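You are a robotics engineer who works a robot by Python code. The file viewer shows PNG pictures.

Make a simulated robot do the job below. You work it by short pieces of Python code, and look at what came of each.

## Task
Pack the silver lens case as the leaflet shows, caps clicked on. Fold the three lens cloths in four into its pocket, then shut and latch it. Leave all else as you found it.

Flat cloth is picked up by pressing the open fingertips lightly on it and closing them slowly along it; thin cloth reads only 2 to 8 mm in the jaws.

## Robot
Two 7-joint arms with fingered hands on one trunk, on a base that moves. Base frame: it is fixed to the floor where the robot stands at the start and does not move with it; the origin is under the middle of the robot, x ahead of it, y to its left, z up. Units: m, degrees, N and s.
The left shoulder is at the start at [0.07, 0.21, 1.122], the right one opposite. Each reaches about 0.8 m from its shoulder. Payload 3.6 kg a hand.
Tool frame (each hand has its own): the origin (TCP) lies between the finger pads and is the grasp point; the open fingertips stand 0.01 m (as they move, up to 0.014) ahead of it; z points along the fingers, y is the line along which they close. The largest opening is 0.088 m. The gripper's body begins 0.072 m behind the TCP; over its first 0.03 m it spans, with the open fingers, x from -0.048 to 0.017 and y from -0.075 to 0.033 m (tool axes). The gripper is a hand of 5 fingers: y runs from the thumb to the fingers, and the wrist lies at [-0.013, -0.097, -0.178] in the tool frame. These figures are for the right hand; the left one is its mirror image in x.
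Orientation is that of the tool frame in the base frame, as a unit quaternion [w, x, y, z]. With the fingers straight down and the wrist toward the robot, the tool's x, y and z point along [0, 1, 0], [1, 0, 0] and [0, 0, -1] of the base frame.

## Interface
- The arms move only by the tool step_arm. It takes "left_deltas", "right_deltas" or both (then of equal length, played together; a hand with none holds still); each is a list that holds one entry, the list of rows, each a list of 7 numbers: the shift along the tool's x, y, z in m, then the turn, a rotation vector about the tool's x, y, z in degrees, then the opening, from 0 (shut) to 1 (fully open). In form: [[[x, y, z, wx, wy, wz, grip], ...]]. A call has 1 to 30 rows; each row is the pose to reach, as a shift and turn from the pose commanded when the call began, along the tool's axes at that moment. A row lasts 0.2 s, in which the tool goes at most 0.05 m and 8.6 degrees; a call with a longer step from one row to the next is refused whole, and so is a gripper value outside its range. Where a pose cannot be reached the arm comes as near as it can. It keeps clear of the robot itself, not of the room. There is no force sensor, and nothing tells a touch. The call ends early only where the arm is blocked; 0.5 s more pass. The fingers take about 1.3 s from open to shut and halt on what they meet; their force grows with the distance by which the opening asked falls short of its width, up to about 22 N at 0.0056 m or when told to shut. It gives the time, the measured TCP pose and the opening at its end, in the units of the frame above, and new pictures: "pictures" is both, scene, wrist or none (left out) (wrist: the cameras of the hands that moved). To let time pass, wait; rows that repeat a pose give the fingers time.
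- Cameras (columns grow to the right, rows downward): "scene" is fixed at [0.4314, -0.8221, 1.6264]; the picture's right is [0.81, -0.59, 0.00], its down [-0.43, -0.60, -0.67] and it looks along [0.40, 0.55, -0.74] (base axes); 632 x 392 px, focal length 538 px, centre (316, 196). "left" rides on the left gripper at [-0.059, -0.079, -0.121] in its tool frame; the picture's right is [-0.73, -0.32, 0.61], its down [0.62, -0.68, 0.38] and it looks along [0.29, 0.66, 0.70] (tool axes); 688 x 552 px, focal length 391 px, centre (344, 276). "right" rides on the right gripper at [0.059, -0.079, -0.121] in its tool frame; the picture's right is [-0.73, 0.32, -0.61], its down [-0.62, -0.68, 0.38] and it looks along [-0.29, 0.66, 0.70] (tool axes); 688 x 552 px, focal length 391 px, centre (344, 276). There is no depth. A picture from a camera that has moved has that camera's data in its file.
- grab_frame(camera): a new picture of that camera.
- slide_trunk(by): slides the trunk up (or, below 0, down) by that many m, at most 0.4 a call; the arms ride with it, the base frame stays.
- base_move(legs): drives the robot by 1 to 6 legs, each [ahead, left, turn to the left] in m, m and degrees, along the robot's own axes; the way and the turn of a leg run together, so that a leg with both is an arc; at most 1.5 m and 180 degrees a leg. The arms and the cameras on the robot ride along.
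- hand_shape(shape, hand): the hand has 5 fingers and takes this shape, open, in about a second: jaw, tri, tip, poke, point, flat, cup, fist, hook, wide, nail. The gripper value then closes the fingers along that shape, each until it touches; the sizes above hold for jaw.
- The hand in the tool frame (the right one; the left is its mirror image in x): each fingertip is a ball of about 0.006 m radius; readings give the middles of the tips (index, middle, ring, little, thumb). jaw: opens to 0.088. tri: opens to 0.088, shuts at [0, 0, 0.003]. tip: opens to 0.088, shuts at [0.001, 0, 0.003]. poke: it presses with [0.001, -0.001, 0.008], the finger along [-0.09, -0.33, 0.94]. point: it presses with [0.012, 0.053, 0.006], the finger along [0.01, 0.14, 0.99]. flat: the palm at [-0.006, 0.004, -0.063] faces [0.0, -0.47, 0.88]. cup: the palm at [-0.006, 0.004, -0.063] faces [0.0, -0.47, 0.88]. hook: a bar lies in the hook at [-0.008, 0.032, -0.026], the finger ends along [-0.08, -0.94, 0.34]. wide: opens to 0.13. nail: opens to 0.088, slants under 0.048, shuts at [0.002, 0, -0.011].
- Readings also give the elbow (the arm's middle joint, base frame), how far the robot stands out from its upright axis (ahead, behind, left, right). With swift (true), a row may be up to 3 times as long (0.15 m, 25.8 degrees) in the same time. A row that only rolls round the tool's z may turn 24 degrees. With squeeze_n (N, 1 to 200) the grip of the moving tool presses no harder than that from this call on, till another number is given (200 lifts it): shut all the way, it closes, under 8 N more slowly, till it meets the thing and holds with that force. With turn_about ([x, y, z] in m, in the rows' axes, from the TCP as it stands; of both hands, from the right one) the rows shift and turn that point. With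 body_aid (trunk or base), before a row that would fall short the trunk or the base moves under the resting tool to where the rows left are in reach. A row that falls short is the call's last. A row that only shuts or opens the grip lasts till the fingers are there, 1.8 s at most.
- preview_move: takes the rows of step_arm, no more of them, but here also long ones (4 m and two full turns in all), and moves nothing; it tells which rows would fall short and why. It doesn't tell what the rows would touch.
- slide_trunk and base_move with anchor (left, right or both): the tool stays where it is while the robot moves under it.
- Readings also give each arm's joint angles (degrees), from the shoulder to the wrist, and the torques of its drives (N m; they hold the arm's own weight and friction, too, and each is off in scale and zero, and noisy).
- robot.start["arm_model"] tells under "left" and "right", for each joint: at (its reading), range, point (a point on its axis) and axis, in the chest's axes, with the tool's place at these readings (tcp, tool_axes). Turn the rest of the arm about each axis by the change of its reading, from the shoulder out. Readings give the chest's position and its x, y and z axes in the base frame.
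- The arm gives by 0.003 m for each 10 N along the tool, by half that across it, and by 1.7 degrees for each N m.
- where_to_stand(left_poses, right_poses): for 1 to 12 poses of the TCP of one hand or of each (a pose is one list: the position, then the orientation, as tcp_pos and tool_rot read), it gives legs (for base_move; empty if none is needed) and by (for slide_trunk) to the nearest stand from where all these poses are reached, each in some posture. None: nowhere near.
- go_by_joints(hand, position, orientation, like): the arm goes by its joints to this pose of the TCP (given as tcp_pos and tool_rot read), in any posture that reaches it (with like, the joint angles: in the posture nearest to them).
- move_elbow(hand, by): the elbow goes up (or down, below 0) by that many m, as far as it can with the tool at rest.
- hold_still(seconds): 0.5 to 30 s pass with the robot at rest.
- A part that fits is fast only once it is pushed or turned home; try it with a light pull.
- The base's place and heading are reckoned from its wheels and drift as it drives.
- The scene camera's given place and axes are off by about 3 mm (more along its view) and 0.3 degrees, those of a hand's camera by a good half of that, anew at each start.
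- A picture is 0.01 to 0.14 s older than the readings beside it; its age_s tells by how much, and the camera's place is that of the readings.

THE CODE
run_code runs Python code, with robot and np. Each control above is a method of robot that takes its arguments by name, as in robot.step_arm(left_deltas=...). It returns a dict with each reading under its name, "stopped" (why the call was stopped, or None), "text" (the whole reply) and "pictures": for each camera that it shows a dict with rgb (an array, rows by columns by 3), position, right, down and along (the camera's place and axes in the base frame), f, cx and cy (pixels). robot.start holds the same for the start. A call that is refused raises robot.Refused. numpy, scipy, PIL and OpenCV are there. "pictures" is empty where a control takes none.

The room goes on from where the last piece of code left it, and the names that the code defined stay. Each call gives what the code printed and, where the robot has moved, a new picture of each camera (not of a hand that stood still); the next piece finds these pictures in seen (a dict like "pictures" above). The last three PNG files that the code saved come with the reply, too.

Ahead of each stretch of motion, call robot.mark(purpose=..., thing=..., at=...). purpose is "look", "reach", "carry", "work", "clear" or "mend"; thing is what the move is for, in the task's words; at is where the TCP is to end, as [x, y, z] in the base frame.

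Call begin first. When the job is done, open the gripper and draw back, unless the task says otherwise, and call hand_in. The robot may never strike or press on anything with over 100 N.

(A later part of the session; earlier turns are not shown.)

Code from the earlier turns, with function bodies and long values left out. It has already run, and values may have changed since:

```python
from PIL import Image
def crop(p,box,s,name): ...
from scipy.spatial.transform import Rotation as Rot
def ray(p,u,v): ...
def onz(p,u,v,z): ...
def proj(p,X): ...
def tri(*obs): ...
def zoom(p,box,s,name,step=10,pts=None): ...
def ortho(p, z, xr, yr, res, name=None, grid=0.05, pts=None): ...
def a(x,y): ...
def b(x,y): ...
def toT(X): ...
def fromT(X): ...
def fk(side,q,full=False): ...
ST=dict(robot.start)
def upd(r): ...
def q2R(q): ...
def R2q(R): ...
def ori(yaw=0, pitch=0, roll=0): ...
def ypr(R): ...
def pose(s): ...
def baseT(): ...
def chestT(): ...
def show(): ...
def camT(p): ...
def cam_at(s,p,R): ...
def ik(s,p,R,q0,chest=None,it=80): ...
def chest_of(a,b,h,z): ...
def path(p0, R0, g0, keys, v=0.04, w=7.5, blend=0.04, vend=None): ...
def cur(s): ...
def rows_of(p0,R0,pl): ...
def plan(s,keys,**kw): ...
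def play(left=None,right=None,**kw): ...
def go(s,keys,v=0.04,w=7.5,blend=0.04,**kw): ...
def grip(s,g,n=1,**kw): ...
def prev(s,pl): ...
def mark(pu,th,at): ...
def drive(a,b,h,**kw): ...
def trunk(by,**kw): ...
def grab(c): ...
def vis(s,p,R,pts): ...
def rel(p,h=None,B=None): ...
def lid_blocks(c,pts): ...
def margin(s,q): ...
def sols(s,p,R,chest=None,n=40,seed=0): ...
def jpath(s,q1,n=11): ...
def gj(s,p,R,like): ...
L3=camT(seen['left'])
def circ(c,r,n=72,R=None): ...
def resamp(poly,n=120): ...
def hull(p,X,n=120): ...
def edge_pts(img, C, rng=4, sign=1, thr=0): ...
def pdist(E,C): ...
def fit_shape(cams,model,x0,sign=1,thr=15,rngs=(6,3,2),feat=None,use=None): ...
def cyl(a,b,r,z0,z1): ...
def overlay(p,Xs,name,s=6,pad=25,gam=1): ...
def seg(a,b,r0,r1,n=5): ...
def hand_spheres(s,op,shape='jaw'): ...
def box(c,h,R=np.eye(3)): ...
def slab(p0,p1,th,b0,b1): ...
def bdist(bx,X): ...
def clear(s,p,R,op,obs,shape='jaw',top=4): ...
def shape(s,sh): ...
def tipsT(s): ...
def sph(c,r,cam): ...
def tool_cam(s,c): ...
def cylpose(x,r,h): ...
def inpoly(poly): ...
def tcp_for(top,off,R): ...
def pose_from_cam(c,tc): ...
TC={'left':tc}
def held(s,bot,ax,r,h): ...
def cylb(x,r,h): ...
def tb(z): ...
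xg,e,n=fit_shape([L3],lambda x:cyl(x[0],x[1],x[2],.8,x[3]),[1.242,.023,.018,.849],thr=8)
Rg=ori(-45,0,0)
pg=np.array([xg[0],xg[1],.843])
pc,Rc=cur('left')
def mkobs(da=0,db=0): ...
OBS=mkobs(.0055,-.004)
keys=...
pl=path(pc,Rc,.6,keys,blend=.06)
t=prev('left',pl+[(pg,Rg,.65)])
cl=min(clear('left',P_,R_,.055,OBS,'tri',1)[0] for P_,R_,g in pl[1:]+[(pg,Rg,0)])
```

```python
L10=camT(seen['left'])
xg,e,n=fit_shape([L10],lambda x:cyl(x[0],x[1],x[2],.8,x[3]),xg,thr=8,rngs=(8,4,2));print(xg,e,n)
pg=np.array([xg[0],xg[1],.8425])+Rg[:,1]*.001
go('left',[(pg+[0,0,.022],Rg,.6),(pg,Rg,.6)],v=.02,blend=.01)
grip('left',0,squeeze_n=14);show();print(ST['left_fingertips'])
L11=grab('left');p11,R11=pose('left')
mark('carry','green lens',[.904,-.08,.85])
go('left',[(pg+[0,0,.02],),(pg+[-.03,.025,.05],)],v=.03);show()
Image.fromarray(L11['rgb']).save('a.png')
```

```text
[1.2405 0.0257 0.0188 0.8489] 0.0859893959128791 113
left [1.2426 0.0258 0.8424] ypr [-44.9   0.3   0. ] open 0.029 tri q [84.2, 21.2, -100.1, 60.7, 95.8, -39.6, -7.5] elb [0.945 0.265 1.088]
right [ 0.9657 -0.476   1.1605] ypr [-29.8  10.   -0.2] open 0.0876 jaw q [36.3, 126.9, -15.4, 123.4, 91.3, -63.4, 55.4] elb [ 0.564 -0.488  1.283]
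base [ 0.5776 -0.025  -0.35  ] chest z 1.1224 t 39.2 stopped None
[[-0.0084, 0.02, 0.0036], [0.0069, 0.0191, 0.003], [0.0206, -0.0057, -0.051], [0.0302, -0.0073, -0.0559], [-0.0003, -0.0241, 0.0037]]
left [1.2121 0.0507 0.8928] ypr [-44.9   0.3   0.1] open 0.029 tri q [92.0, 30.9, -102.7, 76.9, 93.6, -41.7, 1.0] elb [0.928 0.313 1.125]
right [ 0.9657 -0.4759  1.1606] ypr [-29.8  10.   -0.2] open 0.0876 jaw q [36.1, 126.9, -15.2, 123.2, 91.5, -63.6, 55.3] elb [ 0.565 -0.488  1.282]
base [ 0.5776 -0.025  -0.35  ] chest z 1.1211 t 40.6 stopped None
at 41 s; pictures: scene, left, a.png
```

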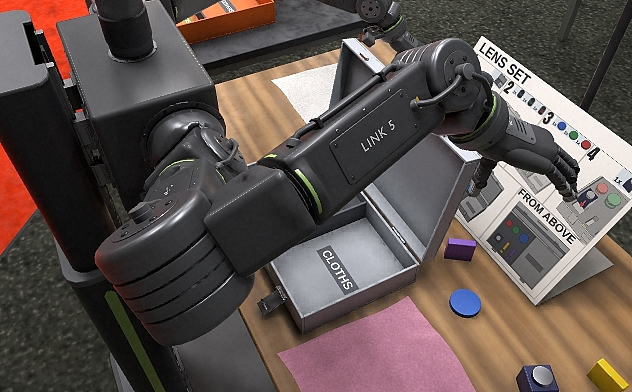

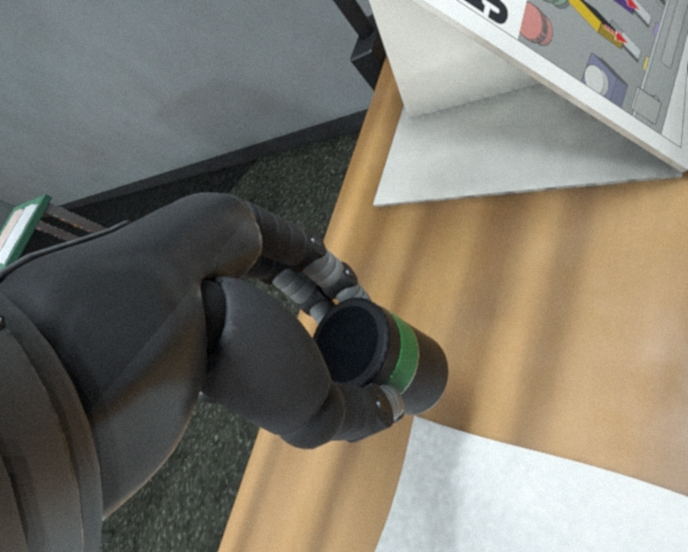

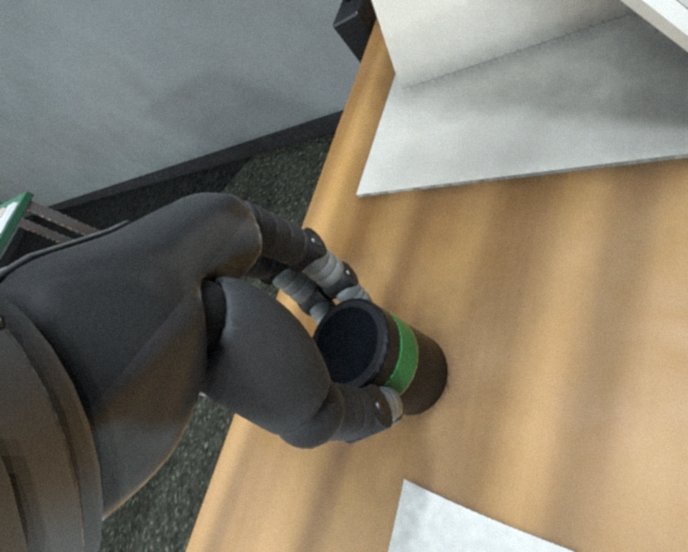

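```python
L12=camT(seen['left']);p,R=pose('left')
usel=inpoly([(345,296),(372,297),(400,300),(470,300),(470,430),(404,430),(406,395),(360,330)])
b0=p+R@(R11.T@(np.array([xg[0],xg[1],.8])-p11))
x,e,n=fit_shape([L12],lambda x:cylb([x[0],x[1],b0[2],x[2],x[3]],.0186,x[4]),[b0[0],b0[1],0,0,.0488],thr=6,rngs=(7,4,2),use=usel);print(x-np.r_[b0[:2],0,0,0],np.degrees(x[2:4]),e,n)
botg=R.T@(np.r_[x[:2],b0[2]]-p);axg=R.T@Rot.from_rotvec([x[2],x[3],0]).as_matrix()[:,2];print(botg,axg)
X=held('left',botg,axg,.0186,x[4]);overlay(L12,[X,X[72:]],'a.png',gam=.6)
def upright(R,ax): return Rot.align_vectors([[0,0,1.]],[R@ax])[0].as_matrix()@R
for yaw in (-52,-60):
    Rh=ori(yaw);ph=np.array([.9039,-.0798,.8058])-Rh@botg
    keys=[([1.12,.12,.92],ori(-60,0,0)),([.925,.105,.925],ori(-82,0,-5)),([.90,.0,.925],ori(-75,0,0)),(ph+[0,0,.06],Rh)]
    pl=plan('left',keys,blend=.06)
    print(prev('left',pl+path(ph+[0,0,.06],Rh,0,[(ph,)])),min(clear('left',P_,R_,.04,OBS,'tri',1)[0] for P_,R_,g in pl))
```

```text
[ 0.0015 -0.0019  0.0041 -0.0038  0.0495] [ 0.2325 -0.2179] 0.12416136011449005 60
[-0.0018  0.0008  0.0424] [-0.003   0.0052 -1.    ]
a.png box [284, 271, 472, 438] scale 5.851
every row is in reach
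left fingertips at the last pose, as now bent (base frame): [[0.888, -0.228, 0.844], [0.901, -0.22, 0.844], [0.901, -0.192, 0.902], [0.909, -0.187, 0.906], [0.872, -0.186, 0.845]] (0.0268, 'fingers', 'lidL')
every row is in reach
left fingertips at the last pose, as now bent (base frame): [[0.885, -0.228, 0.844], [0.899, -0.222, 0.844], [0.903, -0.194, 0.902], [0.912, -0.191, 0.906], [0.876, -0.185, 0.845]] (0.027, 'fingers', 'lidL')
at 41 s; pictures: scene, a.png
```

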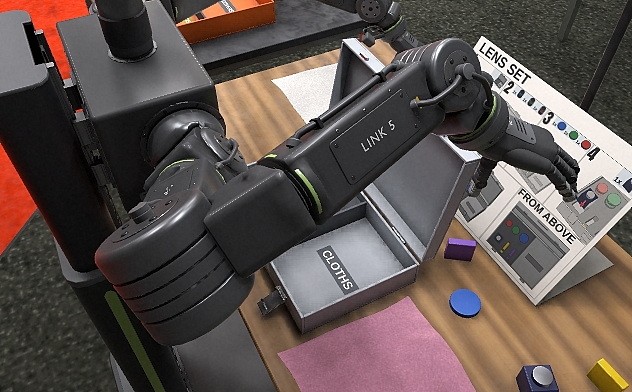

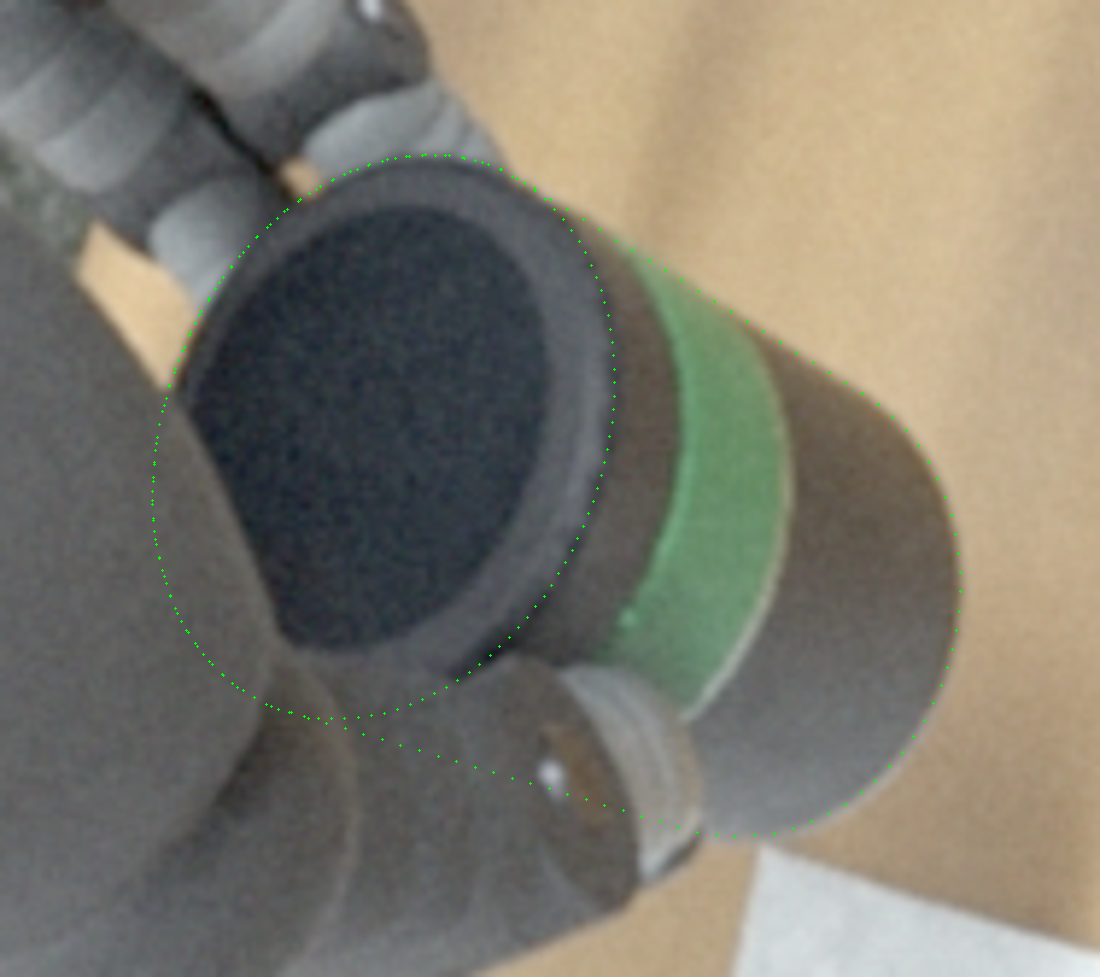

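```python
Rh=ori(-52);ph=np.array([.9039,-.0798,.8058])-Rh@botg
keys=[([1.12,.12,.92],ori(-60,0,0)),([.925,.105,.925],ori(-82,0,-5)),([.90,.0,.925],ori(-75,0,0)),(ph+[0,0,.065],Rh),(ph+[0,0,.034],Rh)]
mark('carry','green lens',ph)
go('left',keys,blend=.06);show()
L13=grab('left');p,R=pose('left');print(p+R@botg)
X=held('left',botg,axg,.0186,.0495)
overlay(L13,[X,circ([.9039,-.0798,.83],.02)],'a.png',gam=.6)
```

```text
left [ 0.9054 -0.0776  0.8814] ypr [-52.2  -0.1   0.1] open 0.029 tri q [85.3, 25.3, -100.6, 136.5, 43.5, -68.2, 68.7] elb [0.939 0.286 1.094]
right [ 0.9655 -0.4761  1.1604] ypr [-29.8  10.   -0.2] open 0.0876 jaw q [36.1, 126.8, -15.4, 123.4, 91.1, -63.4, 55.6] elb [ 0.565 -0.489  1.283]
base [ 0.5776 -0.025  -0.35  ] chest z 1.1229 t 44.3 stopped None
[ 0.9045 -0.0792  0.839 ]
a.png box [285, 271, 486, 443] scale 5.473
at 44 s; pictures: scene, left, a.png
```

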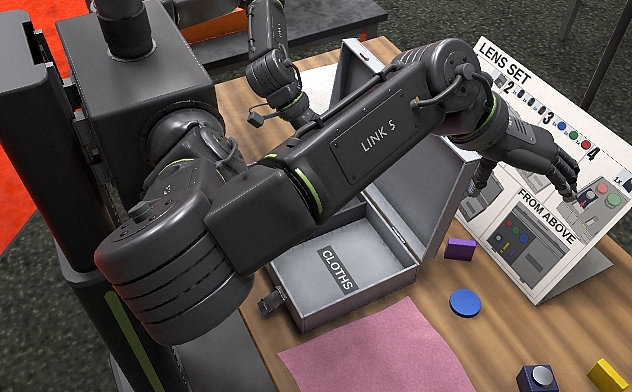

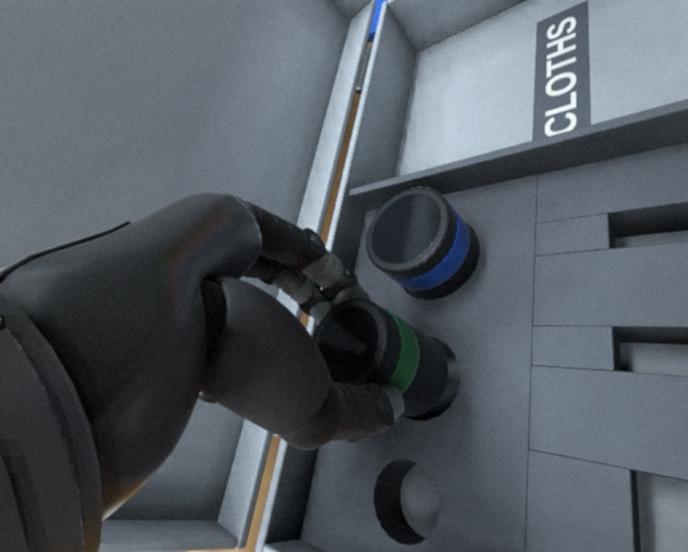

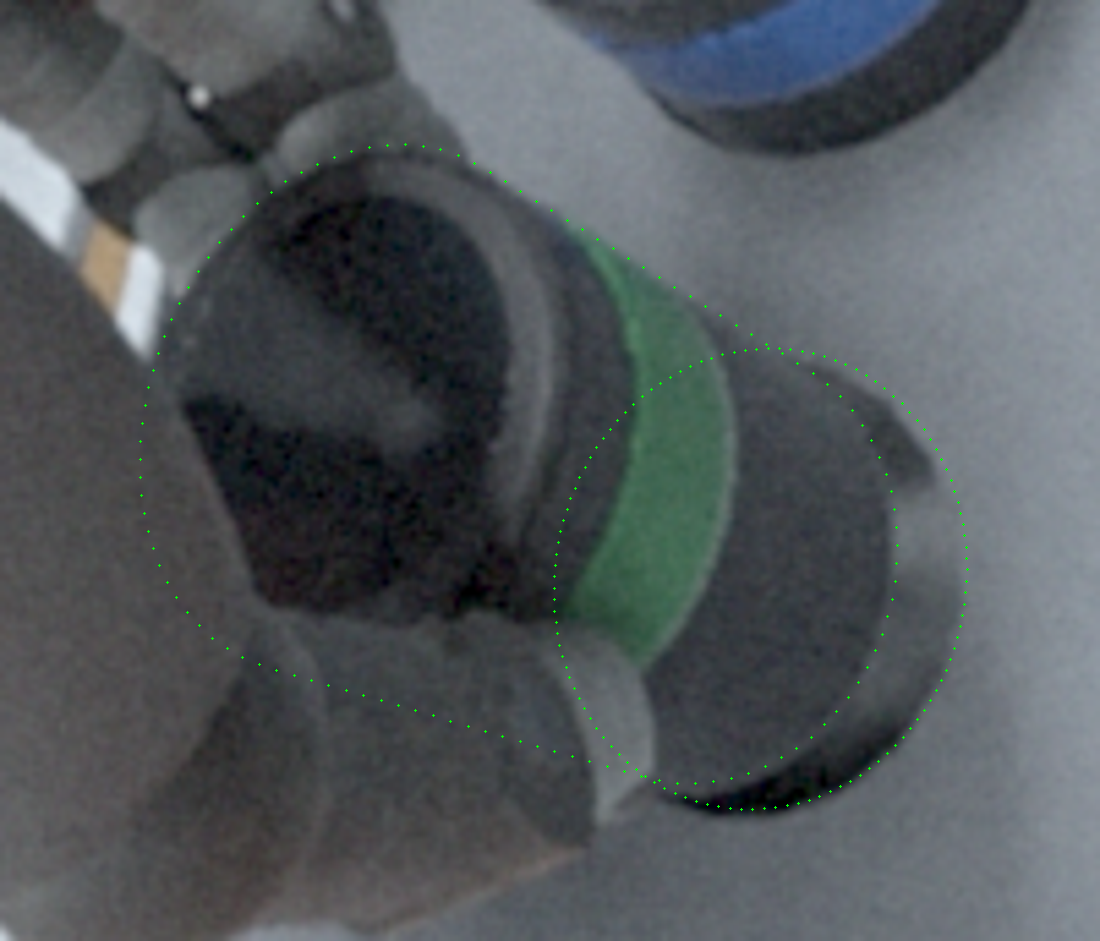

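```python
pc,Rc=cur('left')
go('left',[(pc+[0,0,-.033],)],v=.007);show()
p,R=pose('left');print(p+R@botg)
L14=grab('left');X=held('left',botg,axg,.0186,.0495)
overlay(L14,[X,circ([.9039,-.0798,.83],.02)],'a.png',gam=.6)
```

```text
left [ 0.9057 -0.077   0.8482] ypr [-52.2  -0.1   0.1] open 0.0284 tri q [82.0, 25.1, -104.7, 134.6, 37.3, -66.2, 69.4] elb [0.936 0.285 1.074]
right [ 0.9656 -0.476   1.1605] ypr [-29.8  10.   -0.2] open 0.0876 jaw q [35.9, 126.8, -15.1, 123.2, 91.4, -63.5, 55.4] elb [ 0.565 -0.489  1.282]
base [ 0.5776 -0.025  -0.35  ] chest z 1.1213 t 46.1 stopped None
[ 0.9048 -0.0787  0.8058]
a.png box [284, 271, 473, 438] scale 5.82
at 46 s; pictures: scene, left, a.png
```

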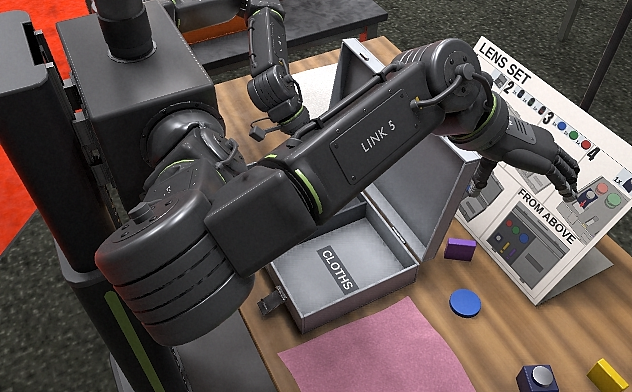

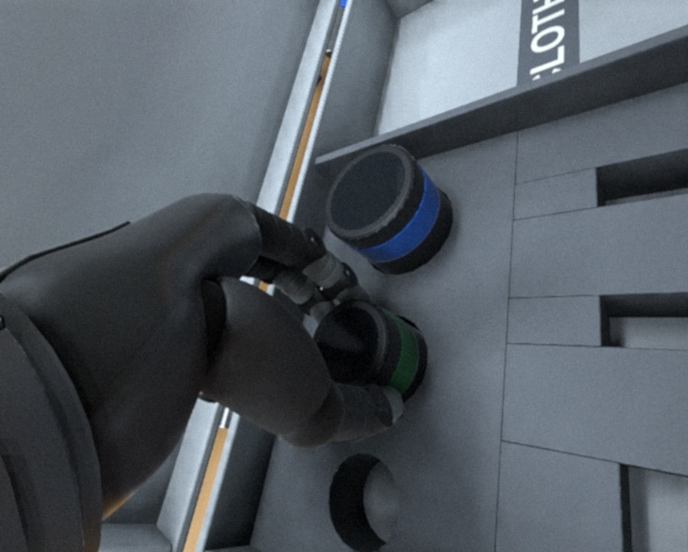

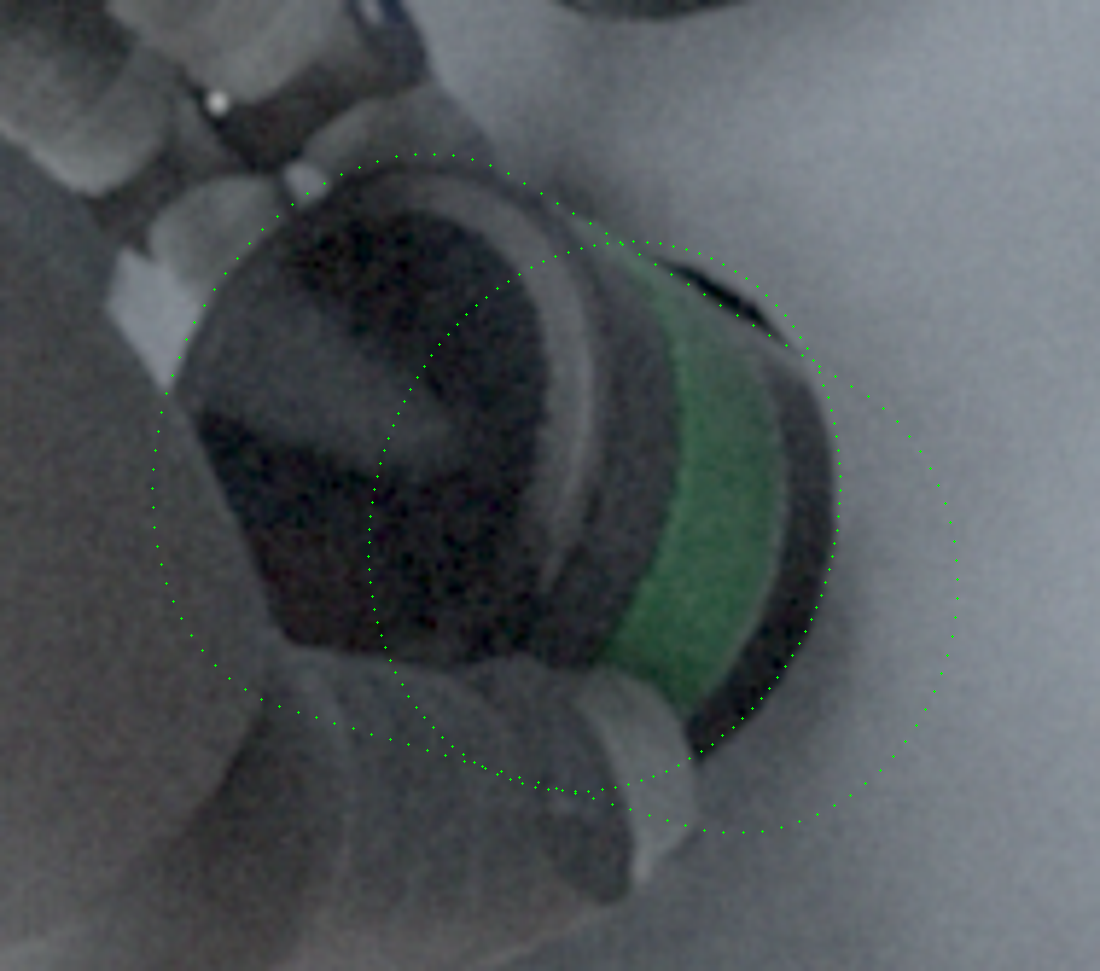

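```python
def best(s,p,R,ch,n=8,q0=None):
    if q0 is not None:
        q,e,pt=ik(s,p,R,q0,ch); return (round(margin(s,q),1),q.round(0),pt[3].round(2),round(e,4))
    r=sols(s,np.array(p),R,ch,n=n);return r[0] if r else None
q0=[70,25,-80,70,70,-45,20]
for st in ((.59,-.36),(.59,-.42)):
  for yaw in (-10,-25): print('lens',st,yaw,best('right',[1.283,-.756,.835],ori(yaw),chest_of(*st,0,1.12),q0=q0))
ch=chest_of(.50,-.30,0,1.12)
for nm,p,yaws in (('rhole',[.898,-.022,.84],(10,30,50)),('bhole',[.898,-.14,.87],(10,30,50)),('rcap',[1.137,-.773,.81],(-30,0)),('gcap',[1.187,-.673,.81],(-30,0)),('bcap',[1.01,-.436,.81],(-20,0,30)),('sq',[.79,-.03,.85],(0,90)),('slot',[.795,-.143,.85],(0,90))):
    for yaw in yaws: print(nm,yaw,best('right',p,ori(yaw),ch,q0=q0))
pc,Rc=cur('left')
keys=[(pc+[0,0,.035],Rc,.52),([.91,.03,.94],ori(-70),.6),([.92,.2,.98],ori(-60),.8),([.87,.43,1.03],ori(-15,10),.8)]
pl=path(pc,Rc,.52,keys,blend=.07);print(prev('left',pl),min(clear('left',P_,R_,.05,OBS,'tri',1)[0] for P_,R_,g in pl[1:]))
```

```text
lens (0.59, -0.36) -10 (33.9, array([ 73.,  42., -78.,  48.,  68., -47.,  22.]), array([ 0.9 , -0.75,  1.06]), 0.0)
lens (0.59, -0.36) -25 (27.9, array([ 74.,  40., -80.,  50.,  56., -53.,  45.]), array([ 0.9 , -0.75,  1.06]), 0.0001)
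lens (0.59, -0.42) -10 (30.6, array([ 74.,  40., -80.,  57.,  60., -50.,  35.]), array([ 0.9 , -0.81,  1.06]), 0.0001)
lens (0.59, -0.42) -25 (22.9, array([ 74.,  38., -81.,  58.,  50., -58.,  55.]), array([ 0.91, -0.79,  1.05]), 0.0)
rhole 10 (1.0, array([ 77., -22., -99.,  76.,  42., -80.,  95.]), array([ 0.83, -0.37,  1.06]), 0.0195)
rhole 30 (2.5, array([ 69., -20., -91.,  76.,  35., -77.,  70.]), array([ 0.83, -0.37,  1.02]), 0.0)
rhole 50 (7.2, array([ 71., -16., -91.,  78.,  44., -64.,  51.]), array([ 0.84, -0.4 ,  1.03]), 0.0)
bhole 10 (3.0, array([  98.,   -9., -109.,  102.,   56.,  -78.,  110.]), array([ 0.86, -0.44,  1.15]), 0.0)
bhole 30 (1.7, array([ 80.,   1., -95., 106.,  43., -79.,  80.]), array([ 0.87, -0.49,  1.07]), 0.0001)
bhole 50 (11.0, array([ 74.,   6., -89., 106.,  46., -70.,  53.]), array([ 0.86, -0.51,  1.04]), 0.0)
rcap -30 (30.7, array([ 69.,  53., -79.,  60.,  55., -50.,  49.]), array([ 0.76, -0.74,  1.05]), 0.0001)
rcap 0 (39.5, array([ 67.,  54., -76.,  52.,  86., -41.,  -5.]), array([ 0.76, -0.74,  1.05]), 0.0002)
gcap -30 (25.4, array([ 71.,  39., -80.,  53.,  49., -56.,  56.]), array([ 0.81, -0.68,  1.04]), 0.0001)
gcap 0 (37.9, array([ 71.,  42., -78.,  49.,  74., -43.,  10.]), array([ 0.8 , -0.69,  1.04]), 0.0002)
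bcap -20 (1.2, array([  83.,   38., -107.,  112.,   39.,  -80.,  106.]), array([ 0.82, -0.68,  1.08]), 0.0)
bcap 0 (7.7, array([ 64.,  46., -85., 114.,  33., -73.,  75.]), array([ 0.78, -0.71,  1.02]), 0.0001)
bcap 30 (29.8, array([ 66.,  51., -85., 111.,  49., -51.,  39.]), array([ 0.76, -0.73,  1.04]), 0.0)
sq 0 (1.0, array([  90.,  -22., -106.,   96.,   56.,  -80.,  123.]), array([ 0.84, -0.37,  1.11]), 0.0551)
sq 90 (11.0, array([ 72., -12., -93.,  92.,  62., -56.,  17.]), array([ 0.85, -0.42,  1.03]), 0.0)
slot 0 (1.0, array([ 108.,  -22., -114.,  112.,   67.,  -80.,  139.]), array([ 0.83, -0.37,  1.19]), 0.0067)
slot 90 (23.5, array([ 71.,   9., -92., 115.,  60., -58.,  18.]), array([ 0.86, -0.53,  1.02]), 0.0)
left hand would fall short: row 6, 7 (row 6: joint 4 at its end (1 is at the shoulder); short by 0.038 m and 2.0 degrees; another posture of the arm reaches the last pose; with body_aid the robot looks for a place from which the rows are in reach)
left fingertips at the last pose, as now bent (base frame): [[0.939, 0.286, 1.029], [0.944, 0.3, 1.029], [0.919, 0.326, 1.082], [0.921, 0.336, 1.086], [0.902, 0.31, 1.022]] (0.0255, 'fingers', 'lidL')
at 46 s; pictures: scene
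```

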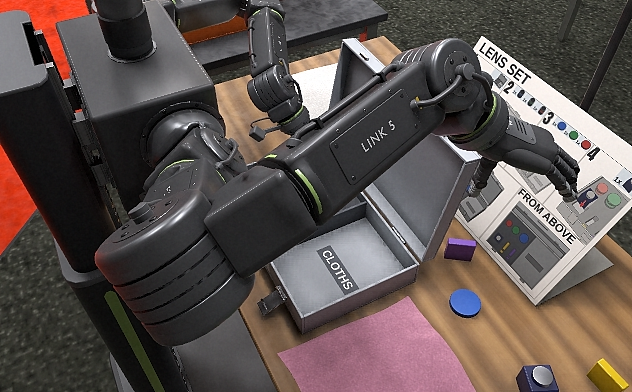

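```python
jobs=(('lens',[1.283,-.756,.835],(-25,-10)),('rhole',[.898,-.022,.84],(20,35)),('bhole',[.898,-.14,.90],(20,35)),('rcap',[1.137,-.773,.81],(-20,)),('bcap',[1.01,-.436,.81],(0,20)),('sq',[.79,-.03,.88],(90,)),('slot',[.795,-.143,.88],(90,)))
for st in ((.53,-.32,15,1.15),(.53,-.32,25,1.15),(.50,-.34,25,1.17),(.50,-.30,35,1.17),(.53,-.30,20,1.2),(.48,-.36,35,1.15)):
    ch=chest_of(*st);print(st)
    for nm,p,yaws in jobs:
        rr=[best('right',p,ori(yaw),ch,q0=[70,25,-80,80,60,-50,30]) for yaw in yaws]
        print('   ',nm,[(yaw,r[0] if r[3]<1e-3 else None,r[2].tolist(),int(r[1][3])) for yaw,r in zip(yaws,rr)])
```

```text
(0.53, -0.32, 15, 1.15)
    lens [(-25, 11.0, [0.92, -0.62, 1.08], 13), (-10, None, [0.93, -0.62, 1.08], 16)]
    rhole [(20, 1.6, [0.9, -0.33, 1.1], 84), (35, 1.1, [0.9, -0.37, 1.04], 88)]
    bhole [(20, 1.4, [0.94, -0.42, 1.2], 116), (35, 1.6, [0.95, -0.46, 1.14], 119)]
    rcap [(-20, 44.9, [0.78, -0.78, 1.12], 81)]
    bcap [(0, 5.0, [0.84, -0.72, 1.05], 128), (20, 17.1, [0.83, -0.74, 1.07], 127)]
    sq [(90, 19.2, [0.92, -0.4, 1.05], 103)]
    slot [(90, 16.6, [0.94, -0.5, 1.04], 126)]
(0.53, -0.32, 25, 1.15)
    lens [(-25, 36.7, [0.91, -0.67, 1.09], 39), (-10, 30.3, [0.91, -0.67, 1.09], 32)]
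    rhole [(20, 2.1, [0.93, -0.31, 1.14], 93), (35, 2.1, [0.95, -0.35, 1.08], 97)]
    bhole [(20, 3.2, [0.96, -0.39, 1.23], 124), (35, 2.1, [0.98, -0.43, 1.17], 127)]
    rcap [(-20, 49.9, [0.81, -0.76, 1.16], 85)]
    bcap [(0, 8.0, [0.87, -0.72, 1.09], 134), (20, 11.3, [0.85, -0.73, 1.11], 133)]
    sq [(90, 16.2, [0.95, -0.38, 1.05], 111)]
    slot [(90, 10.1, [0.97, -0.49, 1.04], 134)]
(0.5, -0.34, 25, 1.17)
    lens [(-25, None, [0.92, -0.63, 1.09], 6), (-10, None, [0.93, -0.61, 1.09], 18)]
    rhole [(20, 1.3, [0.9, -0.33, 1.1], 83), (35, 1.3, [0.89, -0.37, 1.03], 87)]
    bhole [(20, 1.4, [0.94, -0.42, 1.2], 116), (35, 1.1, [0.95, -0.46, 1.14], 119)]
    rcap [(-20, 53.2, [0.8, -0.77, 1.15], 78)]
    bcap [(0, 9.3, [0.85, -0.72, 1.09], 126), (20, 19.5, [0.84, -0.73, 1.11], 125)]
    sq [(90, 21.7, [0.92, -0.4, 1.06], 103)]
    slot [(90, 18.4, [0.94, -0.5, 1.06], 126)]
(0.5, -0.3, 35, 1.17)
    lens [(-25, None, [0.92, -0.59, 1.09], 3), (-10, None, [0.92, -0.6, 1.09], 3)]
    rhole [(20, 1.3, [0.95, -0.29, 1.15], 103), (35, 1.3, [0.96, -0.34, 1.08], 106)]
    bhole [(20, 1.2, [0.97, -0.38, 1.23], 132), (35, 1.0, [0.98, -0.44, 1.17], 134)]
    rcap [(-20, 46.3, [0.86, -0.68, 1.2], 71)]
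    bcap [(0, 12.9, [0.86, -0.68, 1.16], 131), (20, 15.5, [0.85, -0.69, 1.18], 129)]
    sq [(90, 17.9, [0.96, -0.38, 1.06], 120)]
    slot [(90, 4.0, [0.96, -0.49, 1.06], 140)]
(0.53, -0.3, 20, 1.2)
    lens [(-25, None, [0.93, -0.59, 1.1], 22), (-10, None, [0.93, -0.6, 1.1], 21)]
    rhole [(20, 2.2, [0.92, -0.32, 1.13], 89), (35, 1.0, [0.91, -0.37, 1.04], 93)]
    bhole [(20, 2.3, [0.96, -0.39, 1.23], 121), (35, 1.2, [0.97, -0.45, 1.15], 123)]
    rcap [(-20, 58.1, [0.81, -0.74, 1.16], 73)]
    bcap [(0, 13.7, [0.84, -0.71, 1.11], 125), (20, 20.6, [0.83, -0.72, 1.13], 123)]
    sq [(90, 21.2, [0.93, -0.39, 1.07], 108)]
    slot [(90, 14.6, [0.94, -0.5, 1.06], 129)]
(0.48, -0.36, 35, 1.15)
    lens [(-25, 14.6, [0.92, -0.63, 1.08], 17), (-10, None, [0.93, -0.61, 1.08], 16)]
    rhole [(20, 1.7, [0.91, -0.32, 1.11], 88), (35, 1.0, [0.92, -0.37, 1.05], 92)]
    bhole [(20, 2.0, [0.95, -0.41, 1.21], 119), (35, 1.2, [0.96, -0.46, 1.14], 122)]
    rcap [(-20, 46.1, [0.82, -0.75, 1.18], 81)]
    bcap [(0, 11.1, [0.87, -0.71, 1.11], 129), (20, 15.9, [0.85, -0.73, 1.13], 128)]
    sq [(90, 20.0, [0.93, -0.39, 1.06], 106)]
    slot [(90, 14.8, [0.95, -0.5, 1.06], 129)]
at 46 s; pictures: none, as the robot has not moved
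```

```python
keys=[(pc+[0,0,.03],Rc,.52),([.91,.0,.905],ori(-78,0,-4),.6),([.93,.12,.92],ori(-80,0,-4),.7),([.97,.25,.95],ori(-55),.8),([.89,.43,1.0],ori(-10,5),.8)]
pl=path(pc,Rc,.52,keys,blend=.06);t=prev('left',pl);cl=min(clear('left',P_,R_,.05,OBS,'tri',1)[0] for P_,R_,g in pl[1:]);print(t,cl)
if 'every row' in t and cl[0]>.012:
    mark('clear','green lens',[.89,.43,1.0])
    grip('left',.52)
    play(left=pl);show()
    mark('reach','red lens',[.97,-.78,1.16])
    drive(.585,-.335,0);show()
```

```text
every row is in reach
left fingertips at the last pose, as now bent (base frame): [[0.96, 0.284, 0.998], [0.964, 0.299, 0.998], [0.941, 0.321, 1.053], [0.943, 0.331, 1.057], [0.921, 0.306, 0.994]] (0.016, 'fingers', 'lidL')
left [0.8904 0.4306 0.999 ] ypr [-10.2   5.1  -0.2] open 0.0719 tri q [109.9, 125.3, -90.2, 128.2, 95.9, -67.9, -6.9] elb [0.507 0.449 1.069]
right [ 0.9647 -0.4747  1.1612] ypr [-29.8  10.1  -0.2] open 0.0876 jaw q [35.7, 126.8, -15.0, 123.1, 91.3, -63.5, 55.4] elb [ 0.566 -0.489  1.282]
base [ 0.5776 -0.025  -0.35  ] chest z 1.1213 t 52.5 stopped None
left [0.8966 0.1261 0.9978] ypr [-9.9  5.1 -0.2] open 0.0719 tri q [109.9, 125.2, -90.3, 128.1, 95.9, -67.8, -6.9] elb [0.512 0.141 1.069]
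right [ 0.9746 -0.7788  1.1621] ypr [-29.6  10.2  -0.3] open 0.0876 jaw q [35.8, 126.8, -15.0, 123.1, 91.3, -63.5, 55.4] elb [ 0.576 -0.797  1.282]
base [ 0.5881 -0.3373 -0.15  ] chest z 1.1213 t 54.7 stopped None
at 55 s; pictures: scene, right, left
```

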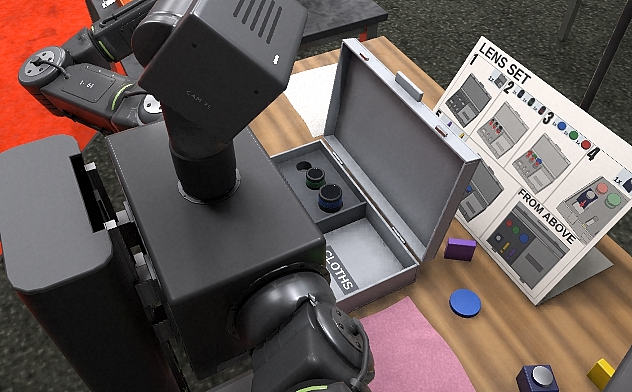

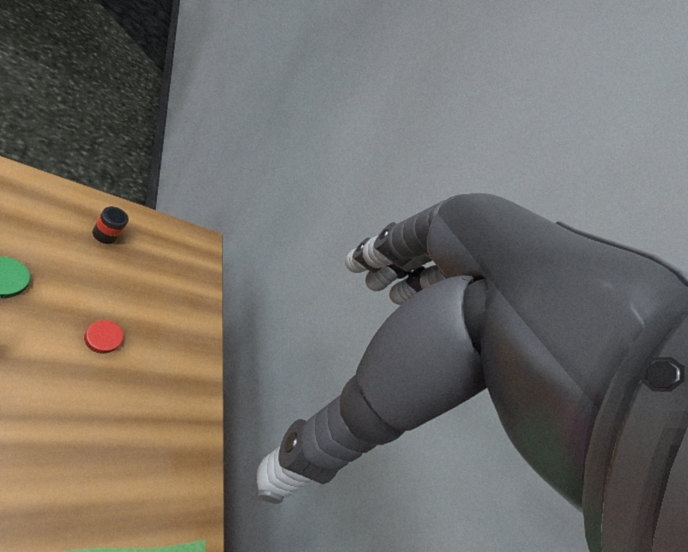

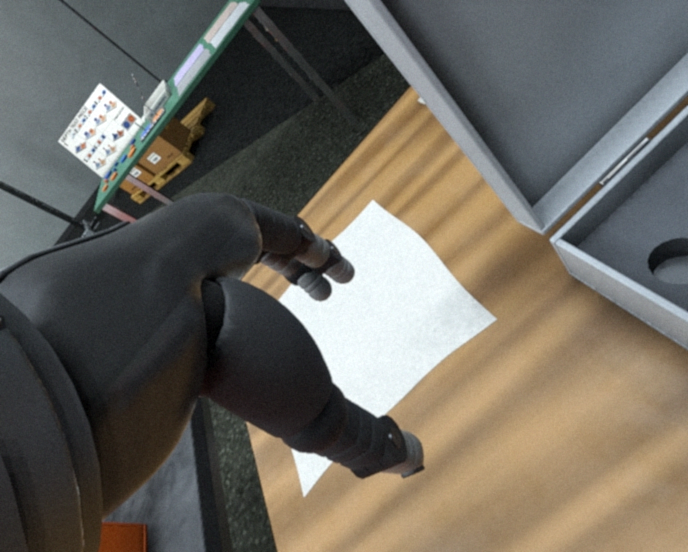

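```python
R3=camT(seen['right']);TC['right']=tool_cam('right',R3)
xr,e,n=fit_shape([R3],lambda x:cyl(x[0],x[1],x[2],.8,x[3]),[1.283,-.756,.0144,.84],thr=8,rngs=(8,4,2));print(xr,e,n)
Rr=ori(-12);pr_=np.array([xr[0],xr[1],.8355])
keys=[([1.2,-.765,.98],ori(-18,3),.7),(pr_+[-.004,0,.045],Rr,.55)]
pl=plan('right',keys,blend=.08);print(prev('right',pl+[(pr_,Rr,.5)]))
q=ST['right_joint angles']
for P_,R_,g in pl: q,e,pt=ik('right',P_,R_,q);print(P_.round(3),q.round(0),pt[3].round(2),round(e,4))
```

```text
[ 1.2835 -0.7596  0.0144  0.8413] 0.13547658841191385 114
right hand would fall short: row 11, 12, 13 (row 11: joint 1, 2 at its end (1 is at the shoulder); short by 0.006 m and 0.0 degrees; another posture of the arm reaches the last pose; with body_aid the robot looks for a place from which the rows are in reach)
right fingertips at the last pose, as now bent (base frame): [[1.209, -0.95, 0.832], [1.205, -0.963, 0.831], [1.201, -0.977, 0.834], [1.194, -0.988, 0.85], [1.115, -0.92, 0.833]]
[ 0.99  -0.778  1.15 ] [ 31. 125. -14. 122.  89. -62.  56.] [ 0.59 -0.8   1.28] 0.0
[ 1.02  -0.776  1.125] [ 22. 121.  -9. 119.  85. -60.  58.] [ 0.62 -0.81  1.28] 0.0001
[ 1.051 -0.774  1.101] [ 11. 119.  -3. 115.  82. -57.  59.] [ 0.66 -0.81  1.27] 0.0001
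[ 1.081 -0.772  1.076] [ -2. 119.   3. 111.  81. -53.  59.] [ 0.69 -0.81  1.27] 0.0001
[ 1.112 -0.77   1.051] [-14. 121.  10. 105.  81. -48.  59.] [ 0.72 -0.8   1.27] 0.0
[ 1.142 -0.769  1.027] [-26. 124.  15.  99.  83. -43.  57.] [ 0.76 -0.79  1.27] 0.0001
[ 1.171 -0.767  1.002] [-36. 127.  19.  92.  86. -39.  54.] [ 0.79 -0.78  1.26] 0.0001
[ 1.197 -0.765  0.978] [-45. 130.  23.  84.  91. -35.  50.] [ 0.82 -0.77  1.25] 0.0001
[ 1.227 -0.763  0.946] [-56. 133.  28.  74.  97. -32.  42.] [ 0.85 -0.76  1.23] 0.0002
[ 1.252 -0.761  0.915] [-65. 138.  30.  64. 108. -29.  31.] [ 0.88 -0.74  1.2 ] 0.0001
[ 1.27  -0.76   0.892] [-65. 146.  15.  61. 133. -19.  19.] [ 0.9  -0.71  1.21] 0.0128
[ 1.279 -0.76   0.881] [-65. 146.  15.  62. 131. -16.  21.] [ 0.9  -0.71  1.21] 0.0255
at 55 s; pictures: scene
```

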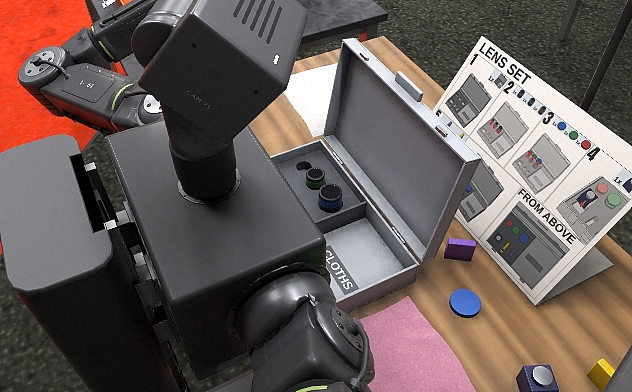

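```python
pj=np.array([1.268,-.76,.905])
q1,e,pt=ik('right',pj,Rr,[78,44,-80,55,68,-50,25]);print(q1,e);jpath('right',q1)
```

```text
[ 80.3382  48.2292 -79.4011  54.3912  70.0341 -54.1065  21.9755] 8.12903524843809e-05
0.0 tcp [ 0.972 -0.777  1.164] cam [ 0.915 -0.676  1.269] wrist [ 0.855 -0.724  1.322] elb [ 0.573 -0.792  1.284]
0.1 tcp [ 0.992 -0.812  1.151] cam [ 0.931 -0.722  1.263] wrist [ 0.868 -0.774  1.307] elb [ 0.585 -0.816  1.247]
0.2 tcp [ 1.015 -0.842  1.127] cam [ 0.952 -0.761  1.244] wrist [ 0.887 -0.816  1.282] elb [ 0.604 -0.833  1.211]
0.3 tcp [ 1.041 -0.862  1.094] cam [ 0.977 -0.79   1.216] wrist [ 0.913 -0.848  1.25 ] elb [ 0.629 -0.845  1.177]
0.4 tcp [ 1.071 -0.871  1.055] cam [ 1.007 -0.806  1.182] wrist [ 0.944 -0.867  1.213] elb [ 0.66  -0.85   1.147]
0.5 tcp [ 1.104 -0.869  1.016] cam [ 1.041 -0.81   1.146] wrist [ 0.981 -0.874  1.177] elb [ 0.694 -0.848  1.122]
0.6 tcp [ 1.139 -0.857  0.979] cam [ 1.077 -0.801  1.111] wrist [ 1.02  -0.867  1.143] elb [ 0.732 -0.84   1.103]
0.7 tcp [ 1.173 -0.837  0.947] cam [ 1.112 -0.781  1.079] wrist [ 1.061 -0.85   1.116] elb [ 0.771 -0.826  1.09 ]
0.8 tcp [ 1.206 -0.812  0.923] cam [ 1.146 -0.753  1.054] wrist [ 1.101 -0.823  1.096] elb [ 0.809 -0.806  1.084]
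0.9 tcp [ 1.238 -0.786  0.908] cam [ 1.176 -0.721  1.036] wrist [ 1.138 -0.79   1.085] elb [ 0.845 -0.781  1.085]
1.0 tcp [ 1.268 -0.76   0.905] cam [ 1.203 -0.686  1.026] wrist [ 1.171 -0.752  1.083] elb [ 0.878 -0.752  1.091]
at 55 s; pictures: none, as the robot has not moved
```

```python
mark('reach','red lens',pr_)
shape('right','tri')
gj('right',pj,Rr,q1);show();print(ST['right_fingertips'])
```

```text
left [0.8971 0.1239 0.9986] ypr [-9.9  5.1 -0.2] open 0.0719 tri q [109.9, 125.4, -90.1, 128.2, 96.0, -67.9, -7.1] elb [0.512 0.141 1.069]
right [ 1.268  -0.7598  0.905 ] ypr [-12.1  -0.2  -0. ] open 0.0864 tri q [81.9, 49.3, -82.1, 56.9, 70.5, -54.1, 24.2] elb [ 0.877 -0.76   1.094]
base [ 0.5881 -0.3374 -0.15  ] chest z 1.1212 t 58.2 stopped None
[[0.0071, 0.0485, 0.0029], [-0.007, 0.0505, 0.0029], [-0.0211, -0.0066, -0.0462], [-0.0308, -0.0074, -0.0526], [-0.0002, -0.0499, 0.0012]]
at 58 s; pictures: scene, right
```

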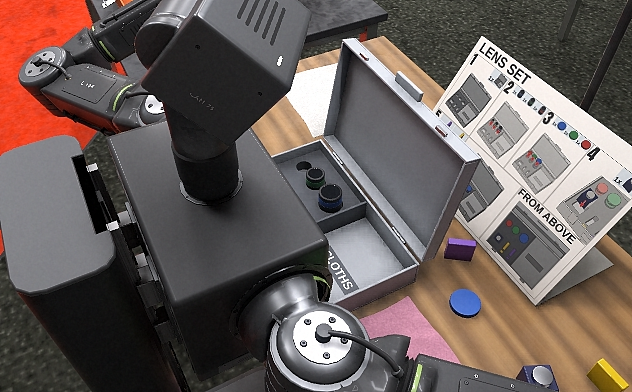

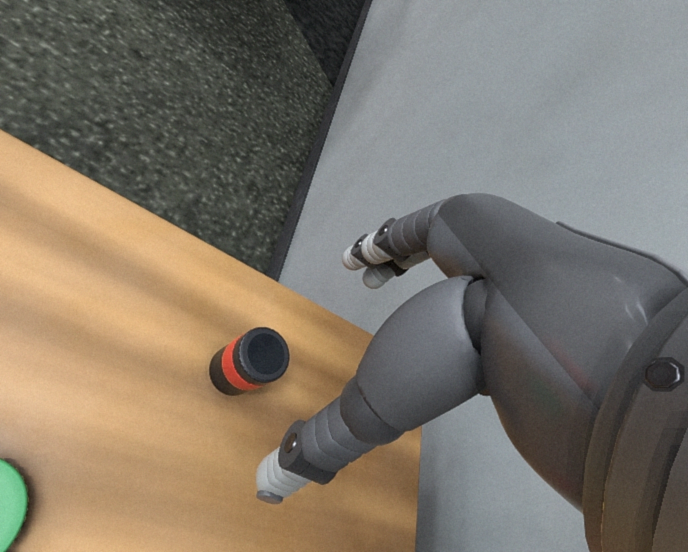

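```python
R4=camT(seen['right'])
xr,e,n=fit_shape([R4],lambda x:cyl(x[0],x[1],x[2],.8,x[3]),xr,thr=8,rngs=(8,4,2));print(xr,e,n)
overlay(R4,[cyl(xr[0],xr[1],xr[2],.8,xr[3])]+[sph(t,.006,R4) for t in tipsT('right')[[0,1,4]]],'a.png',gam=.6)
pr_=np.array([xr[0],xr[1],.836])+Rr[:,1]*.0015
go('right',[(pr_+[0,0,.025],Rr,.55),(pr_,Rr,.5)],v=.02,blend=.01)
grip('right',0,squeeze_n=12);show();print(ST['right_fingertips'])
R5=grab('right');p5,R5r=pose('right')
mark('carry','red lens',[.898,-.022,.842])
go('right',[(pr_+[0,0,.025],),([1.15,-.72,.93],ori(-5)),([.99,-.66,.97],ori(10))],v=.04);show()
Image.fromarray(R5['rgb']).save('b.png')
```

```text
[ 1.2835 -0.7591  0.0148  0.8409] 0.10455065461990434 110
a.png box [183, 223, 411, 529] scale 3.595
left [0.8974 0.1242 0.9984] ypr [-9.9  5.  -0.1] open 0.0719 tri q [109.9, 125.4, -90.1, 128.2, 96.0, -67.9, -7.1] elb [0.512 0.141 1.069]
right [ 1.2846 -0.7591  0.8354] ypr [-12.1   0.2  -0.1] open 0.0232 tri q [74.9, 42.0, -80.7, 43.9, 71.3, -45.5, 19.1] elb [ 0.897 -0.73   1.061]
base [ 0.5881 -0.3374 -0.15  ] chest z 1.1212 t 61.7 stopped None
[[0.0069, 0.0168, 0.0035], [-0.0072, 0.0167, 0.0028], [-0.0214, -0.0068, -0.0508], [-0.0296, -0.0068, -0.0563], [-0.0002, -0.0186, 0.002]]
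left [0.897  0.1239 0.9986] ypr [-9.9  5.1 -0.2] open 0.0719 tri q [109.8, 125.1, -90.0, 128.1, 96.0, -68.0, -6.9] elb [0.513 0.142 1.068]
right [ 0.9886 -0.6607  0.9695] ypr [10.2  0.1 -0.2] open 0.0226 tri q [81.0, 96.1, -75.3, 135.9, 74.6, -61.7, 34.5] elb [ 0.653 -0.855  1.128]
base [ 0.5881 -0.3374 -0.15  ] chest z 1.1201 t 64.5 stopped None
at 65 s; pictures: scene, right, a.png, b.png
```

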